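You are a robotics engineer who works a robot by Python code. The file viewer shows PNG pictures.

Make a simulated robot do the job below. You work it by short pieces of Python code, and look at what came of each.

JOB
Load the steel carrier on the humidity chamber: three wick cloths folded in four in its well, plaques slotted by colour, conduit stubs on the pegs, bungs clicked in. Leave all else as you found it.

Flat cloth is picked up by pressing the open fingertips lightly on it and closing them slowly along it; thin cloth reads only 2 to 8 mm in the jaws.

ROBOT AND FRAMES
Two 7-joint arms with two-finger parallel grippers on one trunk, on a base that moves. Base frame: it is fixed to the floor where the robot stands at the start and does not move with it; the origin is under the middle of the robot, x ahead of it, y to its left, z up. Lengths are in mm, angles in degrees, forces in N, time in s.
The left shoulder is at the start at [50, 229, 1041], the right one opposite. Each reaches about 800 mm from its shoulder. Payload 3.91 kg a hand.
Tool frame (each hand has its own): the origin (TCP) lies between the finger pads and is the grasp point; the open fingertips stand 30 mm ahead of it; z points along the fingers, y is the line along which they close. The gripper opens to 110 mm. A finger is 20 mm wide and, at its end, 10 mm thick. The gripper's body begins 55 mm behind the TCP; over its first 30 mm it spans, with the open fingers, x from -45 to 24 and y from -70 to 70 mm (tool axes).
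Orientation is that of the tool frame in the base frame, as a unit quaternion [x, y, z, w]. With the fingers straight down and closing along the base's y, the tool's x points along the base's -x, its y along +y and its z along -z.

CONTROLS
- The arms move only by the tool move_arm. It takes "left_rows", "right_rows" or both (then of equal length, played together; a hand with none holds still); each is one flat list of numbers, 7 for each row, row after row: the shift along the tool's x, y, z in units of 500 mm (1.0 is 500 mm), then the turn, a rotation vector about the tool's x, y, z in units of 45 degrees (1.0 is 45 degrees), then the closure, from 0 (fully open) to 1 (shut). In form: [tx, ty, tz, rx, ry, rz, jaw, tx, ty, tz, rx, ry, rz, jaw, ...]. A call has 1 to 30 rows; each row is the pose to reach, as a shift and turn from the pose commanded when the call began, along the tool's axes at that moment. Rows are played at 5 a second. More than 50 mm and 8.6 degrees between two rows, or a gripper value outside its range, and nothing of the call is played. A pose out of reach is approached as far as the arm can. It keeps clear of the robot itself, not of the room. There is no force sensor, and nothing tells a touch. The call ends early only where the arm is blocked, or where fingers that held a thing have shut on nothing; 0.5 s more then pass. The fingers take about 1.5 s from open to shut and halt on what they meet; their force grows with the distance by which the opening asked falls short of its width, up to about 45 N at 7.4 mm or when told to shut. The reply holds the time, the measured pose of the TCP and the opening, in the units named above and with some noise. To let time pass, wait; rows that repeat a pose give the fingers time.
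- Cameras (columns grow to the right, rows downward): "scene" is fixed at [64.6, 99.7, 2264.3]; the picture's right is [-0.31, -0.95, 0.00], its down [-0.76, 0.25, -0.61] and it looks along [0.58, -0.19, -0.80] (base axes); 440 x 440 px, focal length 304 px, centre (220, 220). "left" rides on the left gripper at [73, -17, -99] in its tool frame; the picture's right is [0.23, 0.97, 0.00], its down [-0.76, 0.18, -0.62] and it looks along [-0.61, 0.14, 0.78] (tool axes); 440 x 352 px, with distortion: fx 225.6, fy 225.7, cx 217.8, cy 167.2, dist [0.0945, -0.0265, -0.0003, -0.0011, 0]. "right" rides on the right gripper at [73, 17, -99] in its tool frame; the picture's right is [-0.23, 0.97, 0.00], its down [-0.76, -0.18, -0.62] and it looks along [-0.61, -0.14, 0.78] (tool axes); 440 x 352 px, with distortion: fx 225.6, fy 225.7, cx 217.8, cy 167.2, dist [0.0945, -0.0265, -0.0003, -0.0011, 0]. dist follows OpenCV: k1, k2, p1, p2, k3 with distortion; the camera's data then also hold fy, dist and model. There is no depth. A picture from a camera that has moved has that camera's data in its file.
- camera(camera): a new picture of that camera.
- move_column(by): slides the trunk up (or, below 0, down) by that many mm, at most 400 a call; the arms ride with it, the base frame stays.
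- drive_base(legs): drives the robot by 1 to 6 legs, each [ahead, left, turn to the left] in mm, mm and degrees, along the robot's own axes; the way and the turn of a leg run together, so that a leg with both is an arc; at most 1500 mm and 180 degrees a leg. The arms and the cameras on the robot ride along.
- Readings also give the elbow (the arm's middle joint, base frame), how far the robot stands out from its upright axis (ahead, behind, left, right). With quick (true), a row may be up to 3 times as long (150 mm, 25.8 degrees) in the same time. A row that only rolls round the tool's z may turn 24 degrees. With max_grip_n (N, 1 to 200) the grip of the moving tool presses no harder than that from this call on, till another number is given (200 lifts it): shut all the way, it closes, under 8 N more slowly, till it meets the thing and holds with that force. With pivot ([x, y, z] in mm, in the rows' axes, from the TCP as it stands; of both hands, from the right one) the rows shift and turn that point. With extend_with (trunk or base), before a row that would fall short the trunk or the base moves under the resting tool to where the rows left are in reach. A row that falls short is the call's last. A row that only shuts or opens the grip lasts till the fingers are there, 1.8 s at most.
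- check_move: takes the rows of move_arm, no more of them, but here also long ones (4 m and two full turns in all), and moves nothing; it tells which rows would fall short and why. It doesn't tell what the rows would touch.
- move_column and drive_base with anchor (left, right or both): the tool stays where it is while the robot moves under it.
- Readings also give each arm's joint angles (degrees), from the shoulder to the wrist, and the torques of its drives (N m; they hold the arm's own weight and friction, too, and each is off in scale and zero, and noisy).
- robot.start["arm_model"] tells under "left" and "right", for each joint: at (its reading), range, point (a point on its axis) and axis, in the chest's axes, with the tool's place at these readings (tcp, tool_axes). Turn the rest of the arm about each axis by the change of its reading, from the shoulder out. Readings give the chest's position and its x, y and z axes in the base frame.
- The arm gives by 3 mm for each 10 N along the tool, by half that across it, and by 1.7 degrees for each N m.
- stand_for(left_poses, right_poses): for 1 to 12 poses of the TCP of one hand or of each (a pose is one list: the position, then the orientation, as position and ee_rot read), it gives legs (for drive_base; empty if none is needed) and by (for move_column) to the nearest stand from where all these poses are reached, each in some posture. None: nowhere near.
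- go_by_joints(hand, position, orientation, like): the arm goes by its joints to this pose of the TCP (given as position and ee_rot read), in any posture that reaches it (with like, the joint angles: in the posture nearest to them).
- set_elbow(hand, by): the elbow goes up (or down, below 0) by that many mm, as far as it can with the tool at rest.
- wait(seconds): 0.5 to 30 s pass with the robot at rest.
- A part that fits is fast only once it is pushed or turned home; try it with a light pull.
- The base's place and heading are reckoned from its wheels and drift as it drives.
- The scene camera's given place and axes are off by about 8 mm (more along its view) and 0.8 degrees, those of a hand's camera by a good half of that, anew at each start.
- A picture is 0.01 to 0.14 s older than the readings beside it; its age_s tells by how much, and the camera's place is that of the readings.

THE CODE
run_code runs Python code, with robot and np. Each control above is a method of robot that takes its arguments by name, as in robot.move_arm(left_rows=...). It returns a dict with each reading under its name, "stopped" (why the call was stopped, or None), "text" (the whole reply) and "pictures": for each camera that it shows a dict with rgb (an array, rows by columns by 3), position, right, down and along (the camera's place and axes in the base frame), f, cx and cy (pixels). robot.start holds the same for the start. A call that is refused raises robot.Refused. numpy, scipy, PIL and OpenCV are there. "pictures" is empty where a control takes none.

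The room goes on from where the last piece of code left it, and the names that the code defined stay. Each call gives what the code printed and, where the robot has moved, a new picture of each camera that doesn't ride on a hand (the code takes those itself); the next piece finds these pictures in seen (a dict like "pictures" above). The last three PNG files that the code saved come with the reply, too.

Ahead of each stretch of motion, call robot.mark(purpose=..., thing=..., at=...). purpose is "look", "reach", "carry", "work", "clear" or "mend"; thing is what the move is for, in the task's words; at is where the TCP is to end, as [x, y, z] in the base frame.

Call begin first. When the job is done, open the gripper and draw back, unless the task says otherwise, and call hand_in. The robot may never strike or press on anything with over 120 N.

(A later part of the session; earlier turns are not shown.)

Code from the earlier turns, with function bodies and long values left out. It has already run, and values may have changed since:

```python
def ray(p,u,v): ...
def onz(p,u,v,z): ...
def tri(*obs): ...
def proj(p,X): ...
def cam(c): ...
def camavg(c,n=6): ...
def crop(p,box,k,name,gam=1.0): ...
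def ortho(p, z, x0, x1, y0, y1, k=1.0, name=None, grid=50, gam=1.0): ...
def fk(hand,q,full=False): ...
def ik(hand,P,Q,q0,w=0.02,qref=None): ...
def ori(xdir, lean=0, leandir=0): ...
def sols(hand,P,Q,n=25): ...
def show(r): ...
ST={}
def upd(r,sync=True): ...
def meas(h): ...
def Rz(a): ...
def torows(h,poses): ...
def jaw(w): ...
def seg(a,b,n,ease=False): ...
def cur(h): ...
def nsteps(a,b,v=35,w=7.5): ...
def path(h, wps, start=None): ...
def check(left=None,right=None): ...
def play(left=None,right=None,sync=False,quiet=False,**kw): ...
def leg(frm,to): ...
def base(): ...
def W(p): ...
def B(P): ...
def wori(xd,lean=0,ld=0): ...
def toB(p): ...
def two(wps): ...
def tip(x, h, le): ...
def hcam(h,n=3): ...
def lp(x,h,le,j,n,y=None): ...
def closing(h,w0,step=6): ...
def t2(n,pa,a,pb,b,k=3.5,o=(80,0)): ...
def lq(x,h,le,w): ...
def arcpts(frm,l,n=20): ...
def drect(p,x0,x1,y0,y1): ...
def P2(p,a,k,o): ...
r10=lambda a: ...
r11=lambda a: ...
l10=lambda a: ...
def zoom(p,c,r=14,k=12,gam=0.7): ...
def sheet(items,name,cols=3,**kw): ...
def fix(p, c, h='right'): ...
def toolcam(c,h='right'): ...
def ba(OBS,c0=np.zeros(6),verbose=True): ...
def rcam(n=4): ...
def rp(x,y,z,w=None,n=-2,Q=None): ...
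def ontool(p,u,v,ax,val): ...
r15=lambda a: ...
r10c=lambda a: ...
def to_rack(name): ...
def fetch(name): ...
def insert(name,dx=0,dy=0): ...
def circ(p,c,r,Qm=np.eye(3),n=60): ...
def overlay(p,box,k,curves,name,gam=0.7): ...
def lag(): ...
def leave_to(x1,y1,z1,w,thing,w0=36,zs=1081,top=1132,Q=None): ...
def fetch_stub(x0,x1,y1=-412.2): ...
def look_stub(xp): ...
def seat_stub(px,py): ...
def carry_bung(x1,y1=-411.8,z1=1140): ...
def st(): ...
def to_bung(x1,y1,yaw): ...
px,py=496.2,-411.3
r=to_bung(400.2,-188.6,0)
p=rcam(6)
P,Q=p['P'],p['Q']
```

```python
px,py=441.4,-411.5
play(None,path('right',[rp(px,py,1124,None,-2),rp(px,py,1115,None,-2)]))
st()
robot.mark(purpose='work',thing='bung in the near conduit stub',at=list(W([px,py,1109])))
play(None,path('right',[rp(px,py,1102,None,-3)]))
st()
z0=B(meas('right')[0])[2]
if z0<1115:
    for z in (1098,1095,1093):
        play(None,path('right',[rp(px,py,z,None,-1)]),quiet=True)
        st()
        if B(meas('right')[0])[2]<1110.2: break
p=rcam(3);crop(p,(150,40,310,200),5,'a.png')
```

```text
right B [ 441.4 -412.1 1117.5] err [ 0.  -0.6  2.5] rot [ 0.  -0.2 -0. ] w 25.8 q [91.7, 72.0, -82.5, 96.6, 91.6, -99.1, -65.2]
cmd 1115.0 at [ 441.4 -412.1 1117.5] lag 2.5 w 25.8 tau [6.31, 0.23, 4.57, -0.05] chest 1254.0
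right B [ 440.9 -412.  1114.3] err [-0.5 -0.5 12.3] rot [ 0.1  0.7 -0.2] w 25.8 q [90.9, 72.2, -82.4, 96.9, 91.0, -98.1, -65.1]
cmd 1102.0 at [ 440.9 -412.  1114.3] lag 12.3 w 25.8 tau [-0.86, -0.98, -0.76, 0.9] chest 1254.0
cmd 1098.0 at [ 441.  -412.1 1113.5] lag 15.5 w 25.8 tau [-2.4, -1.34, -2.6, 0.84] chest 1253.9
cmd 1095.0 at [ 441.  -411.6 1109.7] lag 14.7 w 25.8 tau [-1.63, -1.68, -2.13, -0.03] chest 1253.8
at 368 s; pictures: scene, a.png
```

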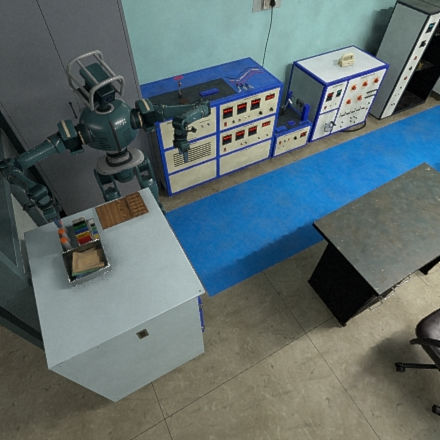

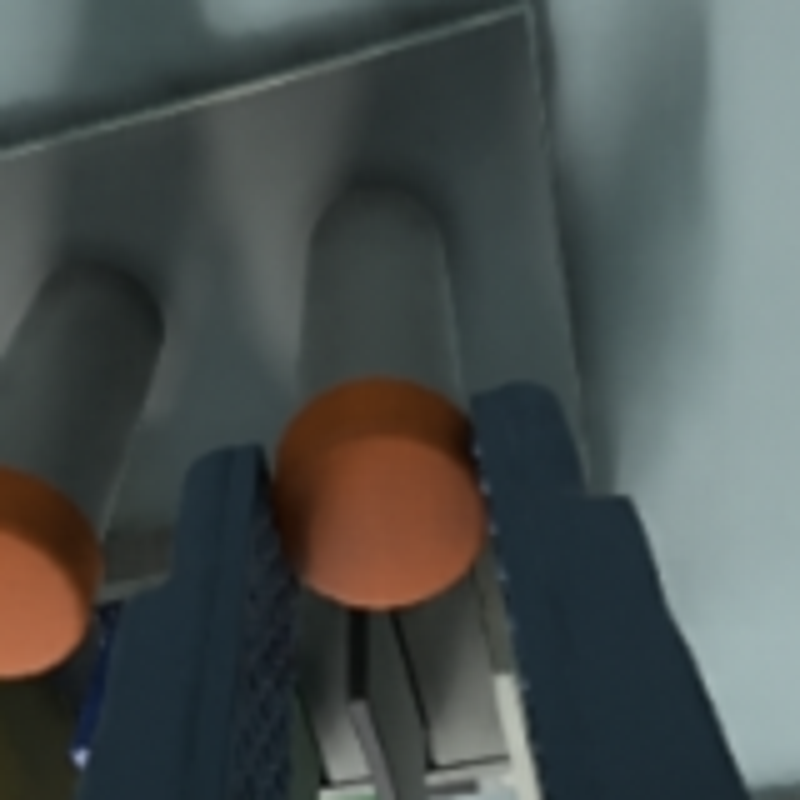

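```python
play(None,path('right',[rp(px,py,1093,None,-1)]),quiet=True); st()
play(None,path('right',[rp(px,py,1109.5,None,-2),rp(px,py,1116.5,None,-1)]),quiet=True); st()
p=rcam(3);crop(p,(150,40,310,200),5,'a.png')
```

```text
cmd 1093.0 at [ 441.  -411.4 1109.6] lag 16.6 w 25.8 tau [-3.72, -2.0, -3.31, 0.52] chest 1254.1
cmd 1116.5 at [ 441.2 -412.2 1115.9] lag -0.6 w 25.8 tau [8.45, -0.31, 5.73, 0.39] chest 1253.6
at 370 s; pictures: scene, a.png
```

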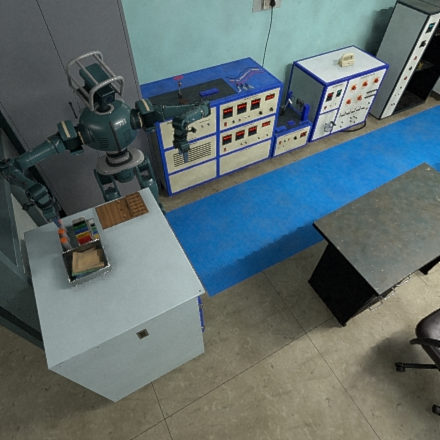

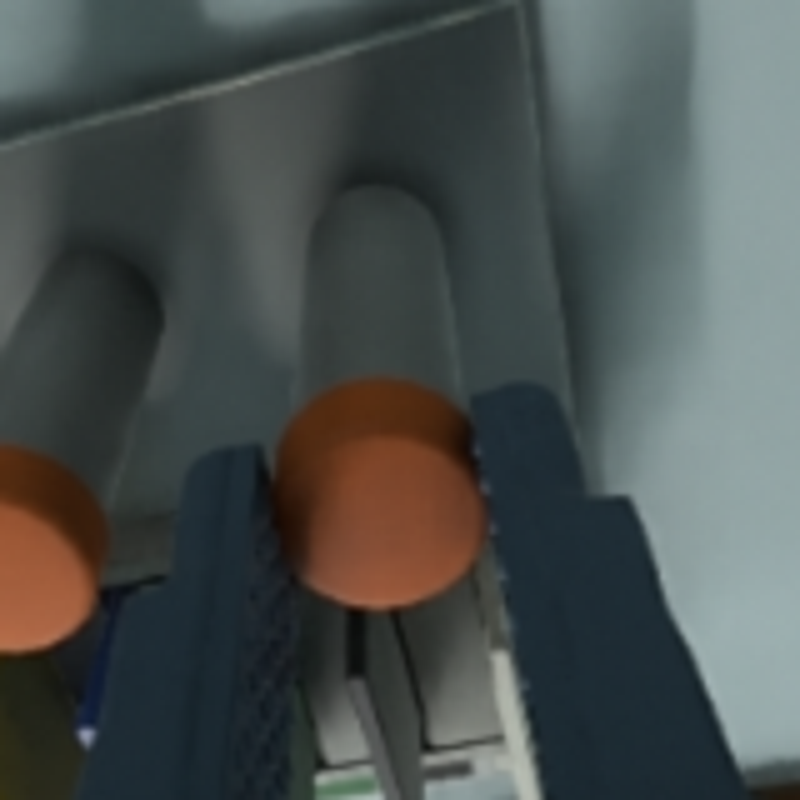

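```python
play(None,path('right',[rp(px,py,1107.5,None,-2)]),quiet=True); st()
robot.mark(purpose='clear',thing='bung in the near conduit stub',at=list(W([470,-370,1230])))
play(None,path('right',[(None,None,jaw(38),-1)]),quiet=True)
play(None,path('right',[rp(px,py,1145,38,-2),rp(470,-370,1230,60,-4)]))
p=rcam(6)
crop(p,(0,0,440,352),3,'a.png')
s=camavg('scene',6)
crop(s,(30,180,170,310),7,'b.png')
```

```text
cmd 1107.5 at [ 441.2 -411.9 1109.7] lag 2.2 w 25.8 tau [6.53, 0.43, 4.87, 0.29] chest 1253.9
right B [ 470.1 -370.7 1229.6] err [ 0.1 -0.7 -0.4] rot [ 0.  -0.2 -0.3] w 60.2 q [106.0, 59.2, -82.2, 86.0, 97.2, -112.1, -61.1]
at 373 s; pictures: scene, a.png, b.png
```

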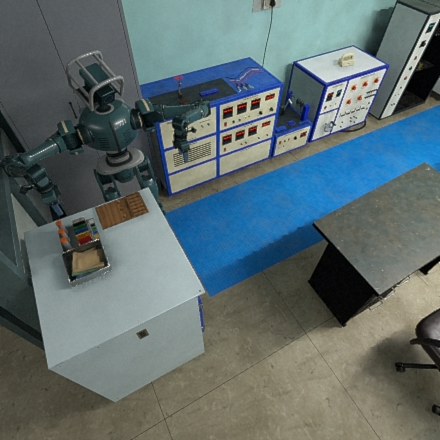

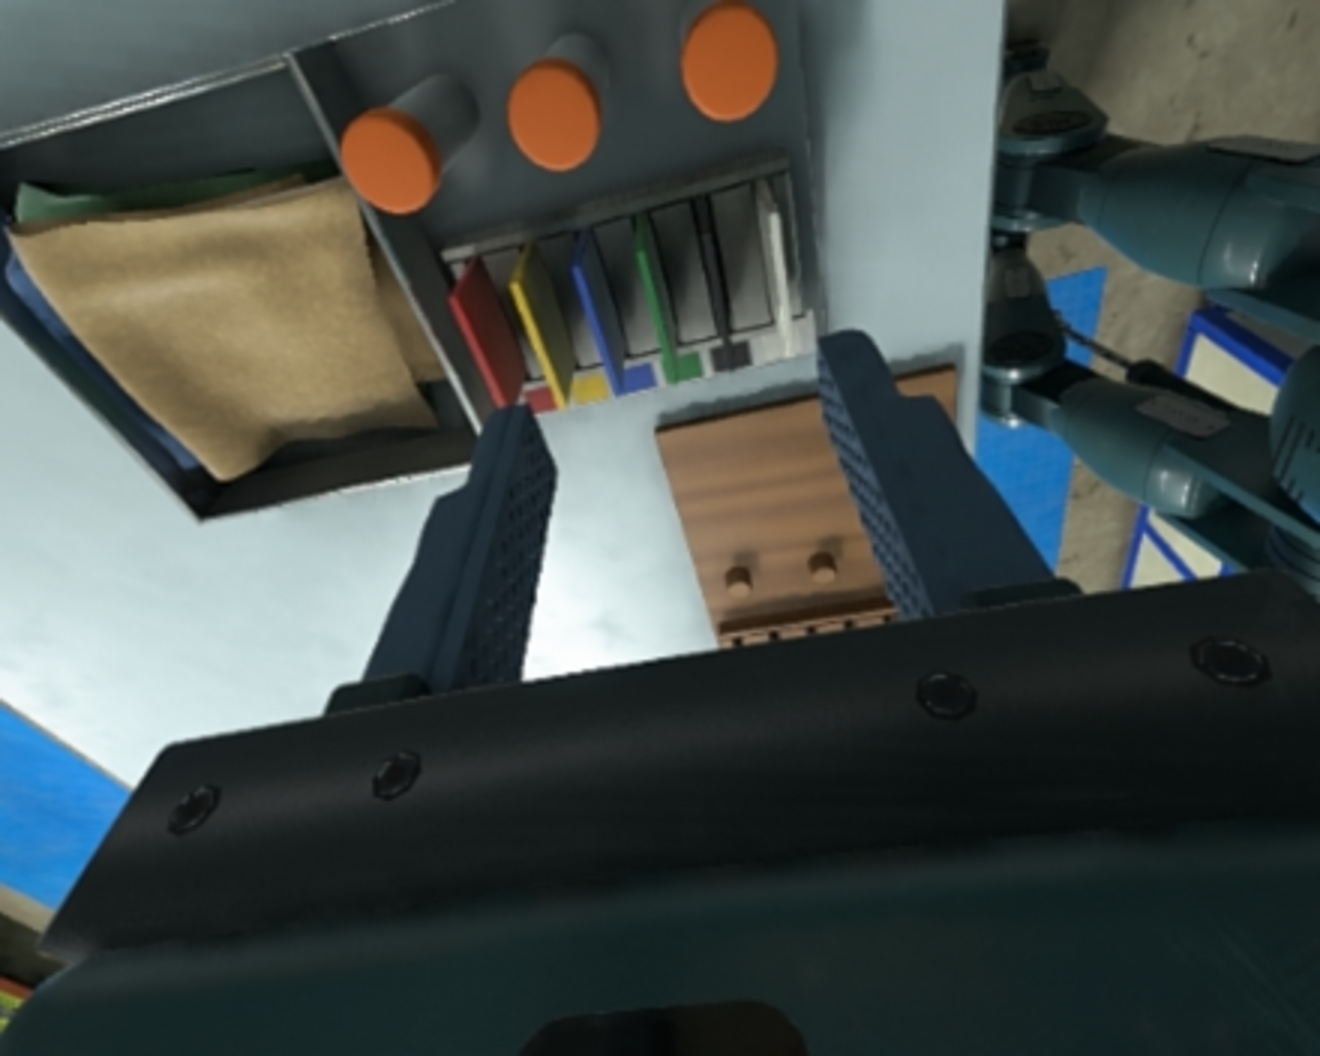

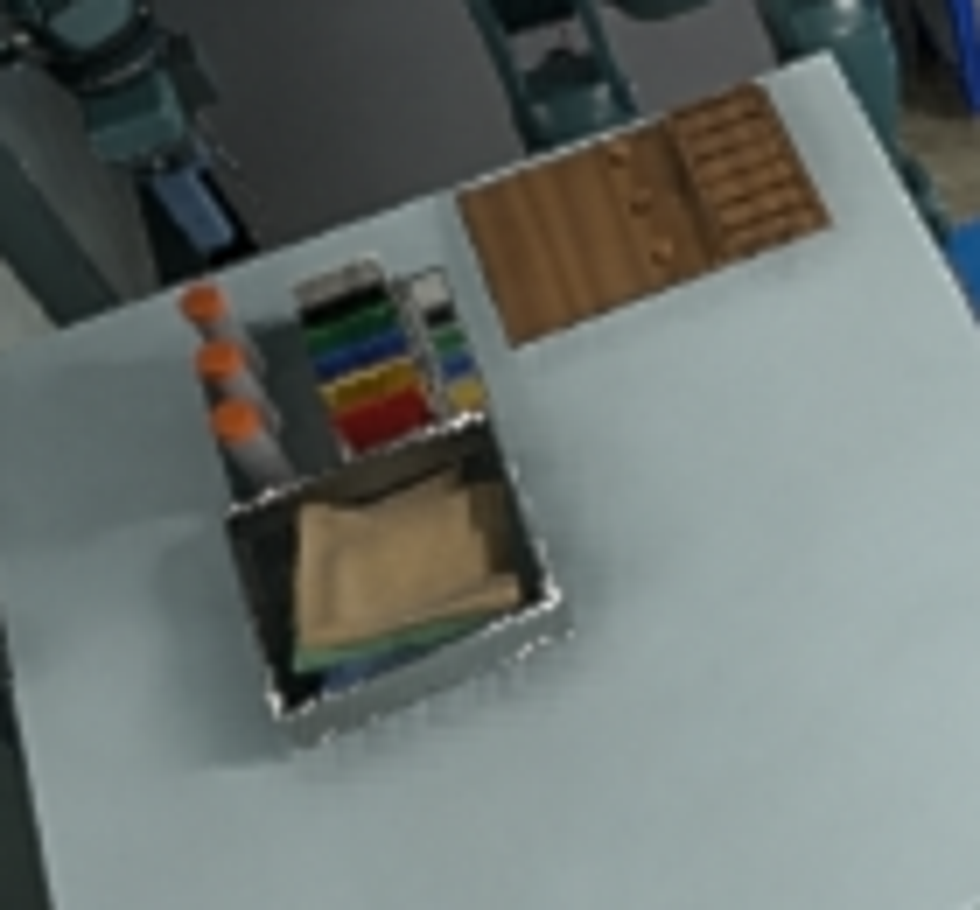

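```python
robot.mark(purpose='clear',thing='steel carrier',at=list(W([380,-290,1260])))
play(None,path('right',[rp(380,-290,1260,60,-4)]))
p=rcam(6)
crop(p,(0,0,300,200),4,'a.png')
s=camavg('scene',8)
crop(s,(45,205,125,295),11,'b.png')
l=camavg('left',4)
crop(l,(0,0,440,352),2,'c.png')
print(ST['text'])
```

```text
right B [ 380.2 -290.1 1259.8] err [ 0.2 -0.1 -0.2] rot [ 0.3  0.  -0.3] w 60.2 q [117.4, 61.9, -85.9, 108.6, 112.3, -112.2, -38.1]
time_s: 373.9
left_position: [1331.9, -138.8, 1180.1]
left_ee_rot: [0.779, -0.627, -0.002, -0.001]
left_gripper_width: 60.2
left_joint angles: [100.4, 67.8, -78.9, 118.7, 103.9, -105.9, -36.8]
left_joint torques: [9.19, -0.69, 6.13, -1.33, 0.04, 0.02, -0.02]
left_elbow: [1562.1, -311.9, 1282.2]
right_position: [1197.7, 425.2, 1259.8]
right_ee_rot: [0.629, 0.777, 0.002, -0.002]
right_gripper_width: 60.2
right_joint angles: [117.4, 61.9, -85.9, 108.6, 112.3, -112.2, -38.1]
right_joint torques: [7.9, -3.24, 5.3, -2.25, 0.04, -0.32, 0.05]
right_elbow: [1336.1, 664.0, 1330.1]
right joints allow a turn about the tool's z of: [210.0, -130.0]
trunk travel left (down, up): [-474.0, 29.0]
robot x, y, heading: [1632.0, 220.3, -167.9]
stands out: [440.0, 300.0, 570.0, 560.0]
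chest position: [1630.8, 223.7, 1253.9]
chest axes: [[-0.9769, -0.2138, -0.0001], [0.2138, -0.9769, 0.0], [0.0, 0.0, 1.0]]
at 374 s; pictures: scene, a.png, b.png, c.png
```

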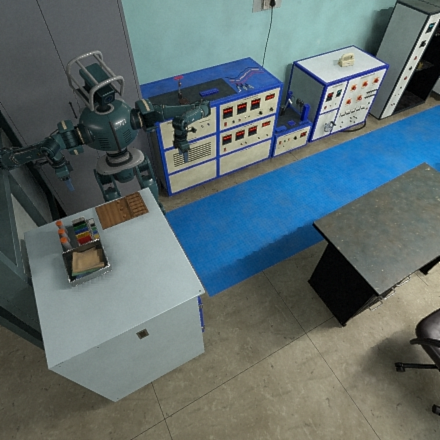

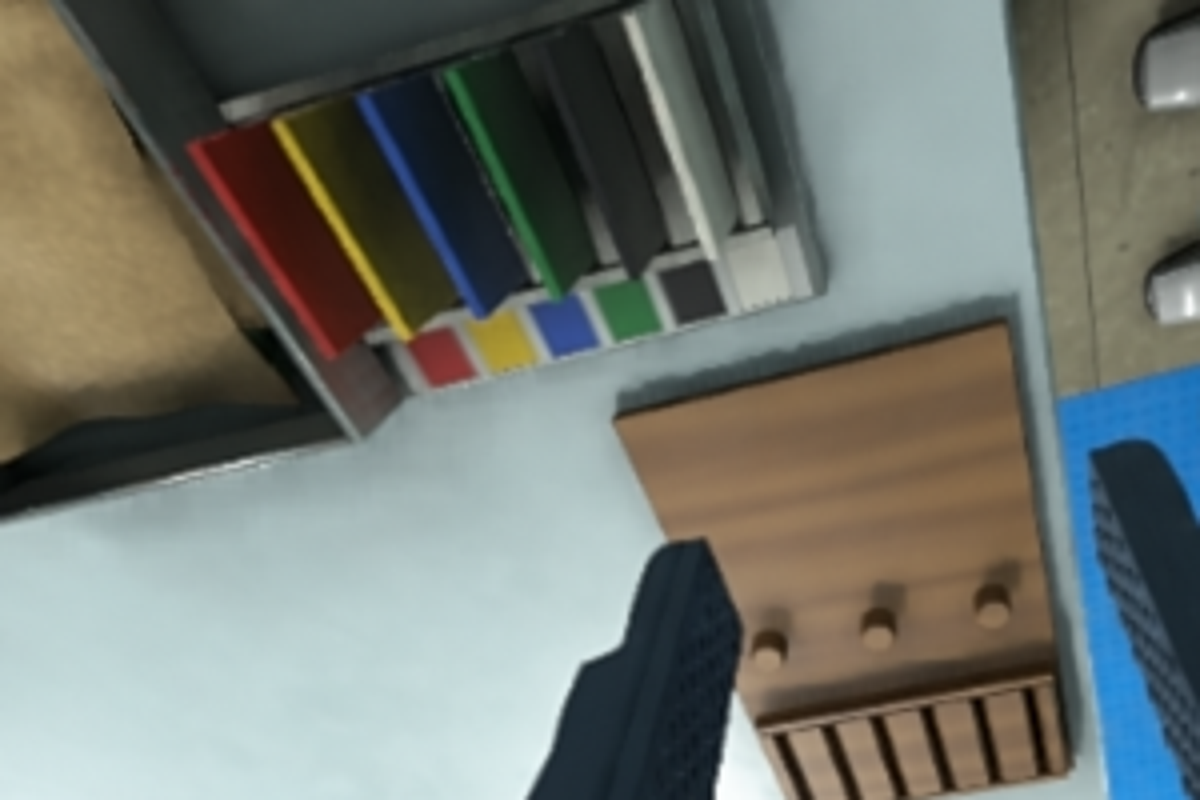

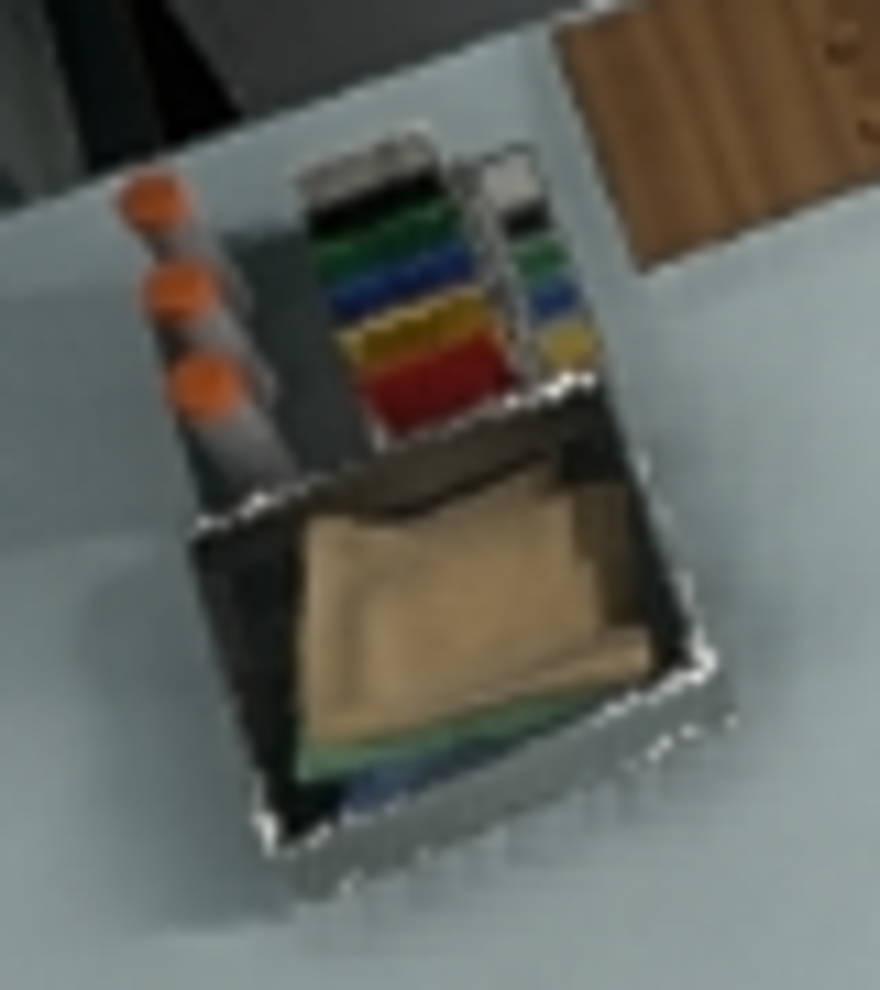

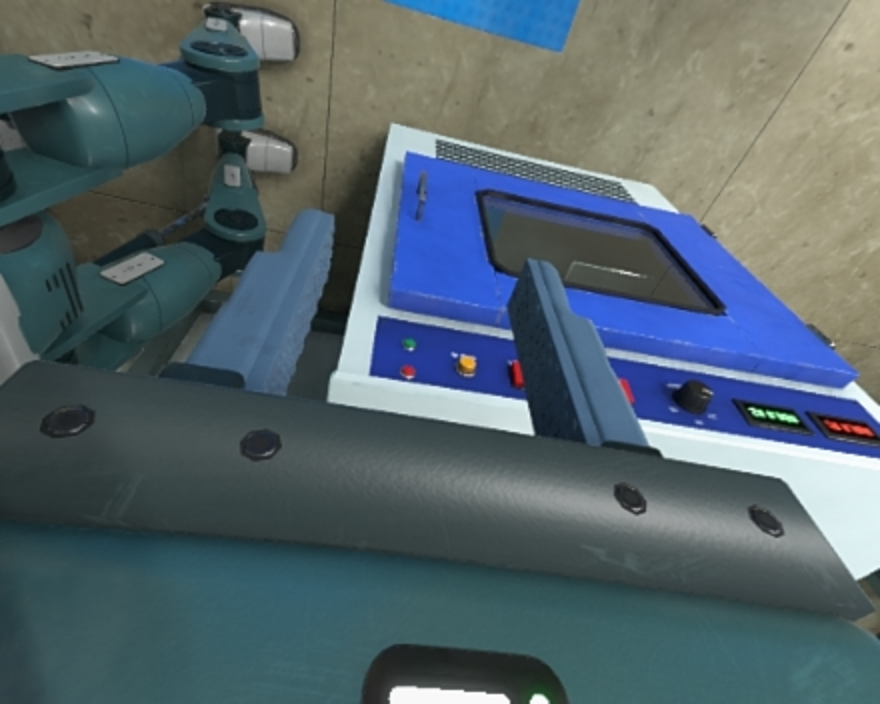

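Request:
hand_in()

```text
Handed in.
```

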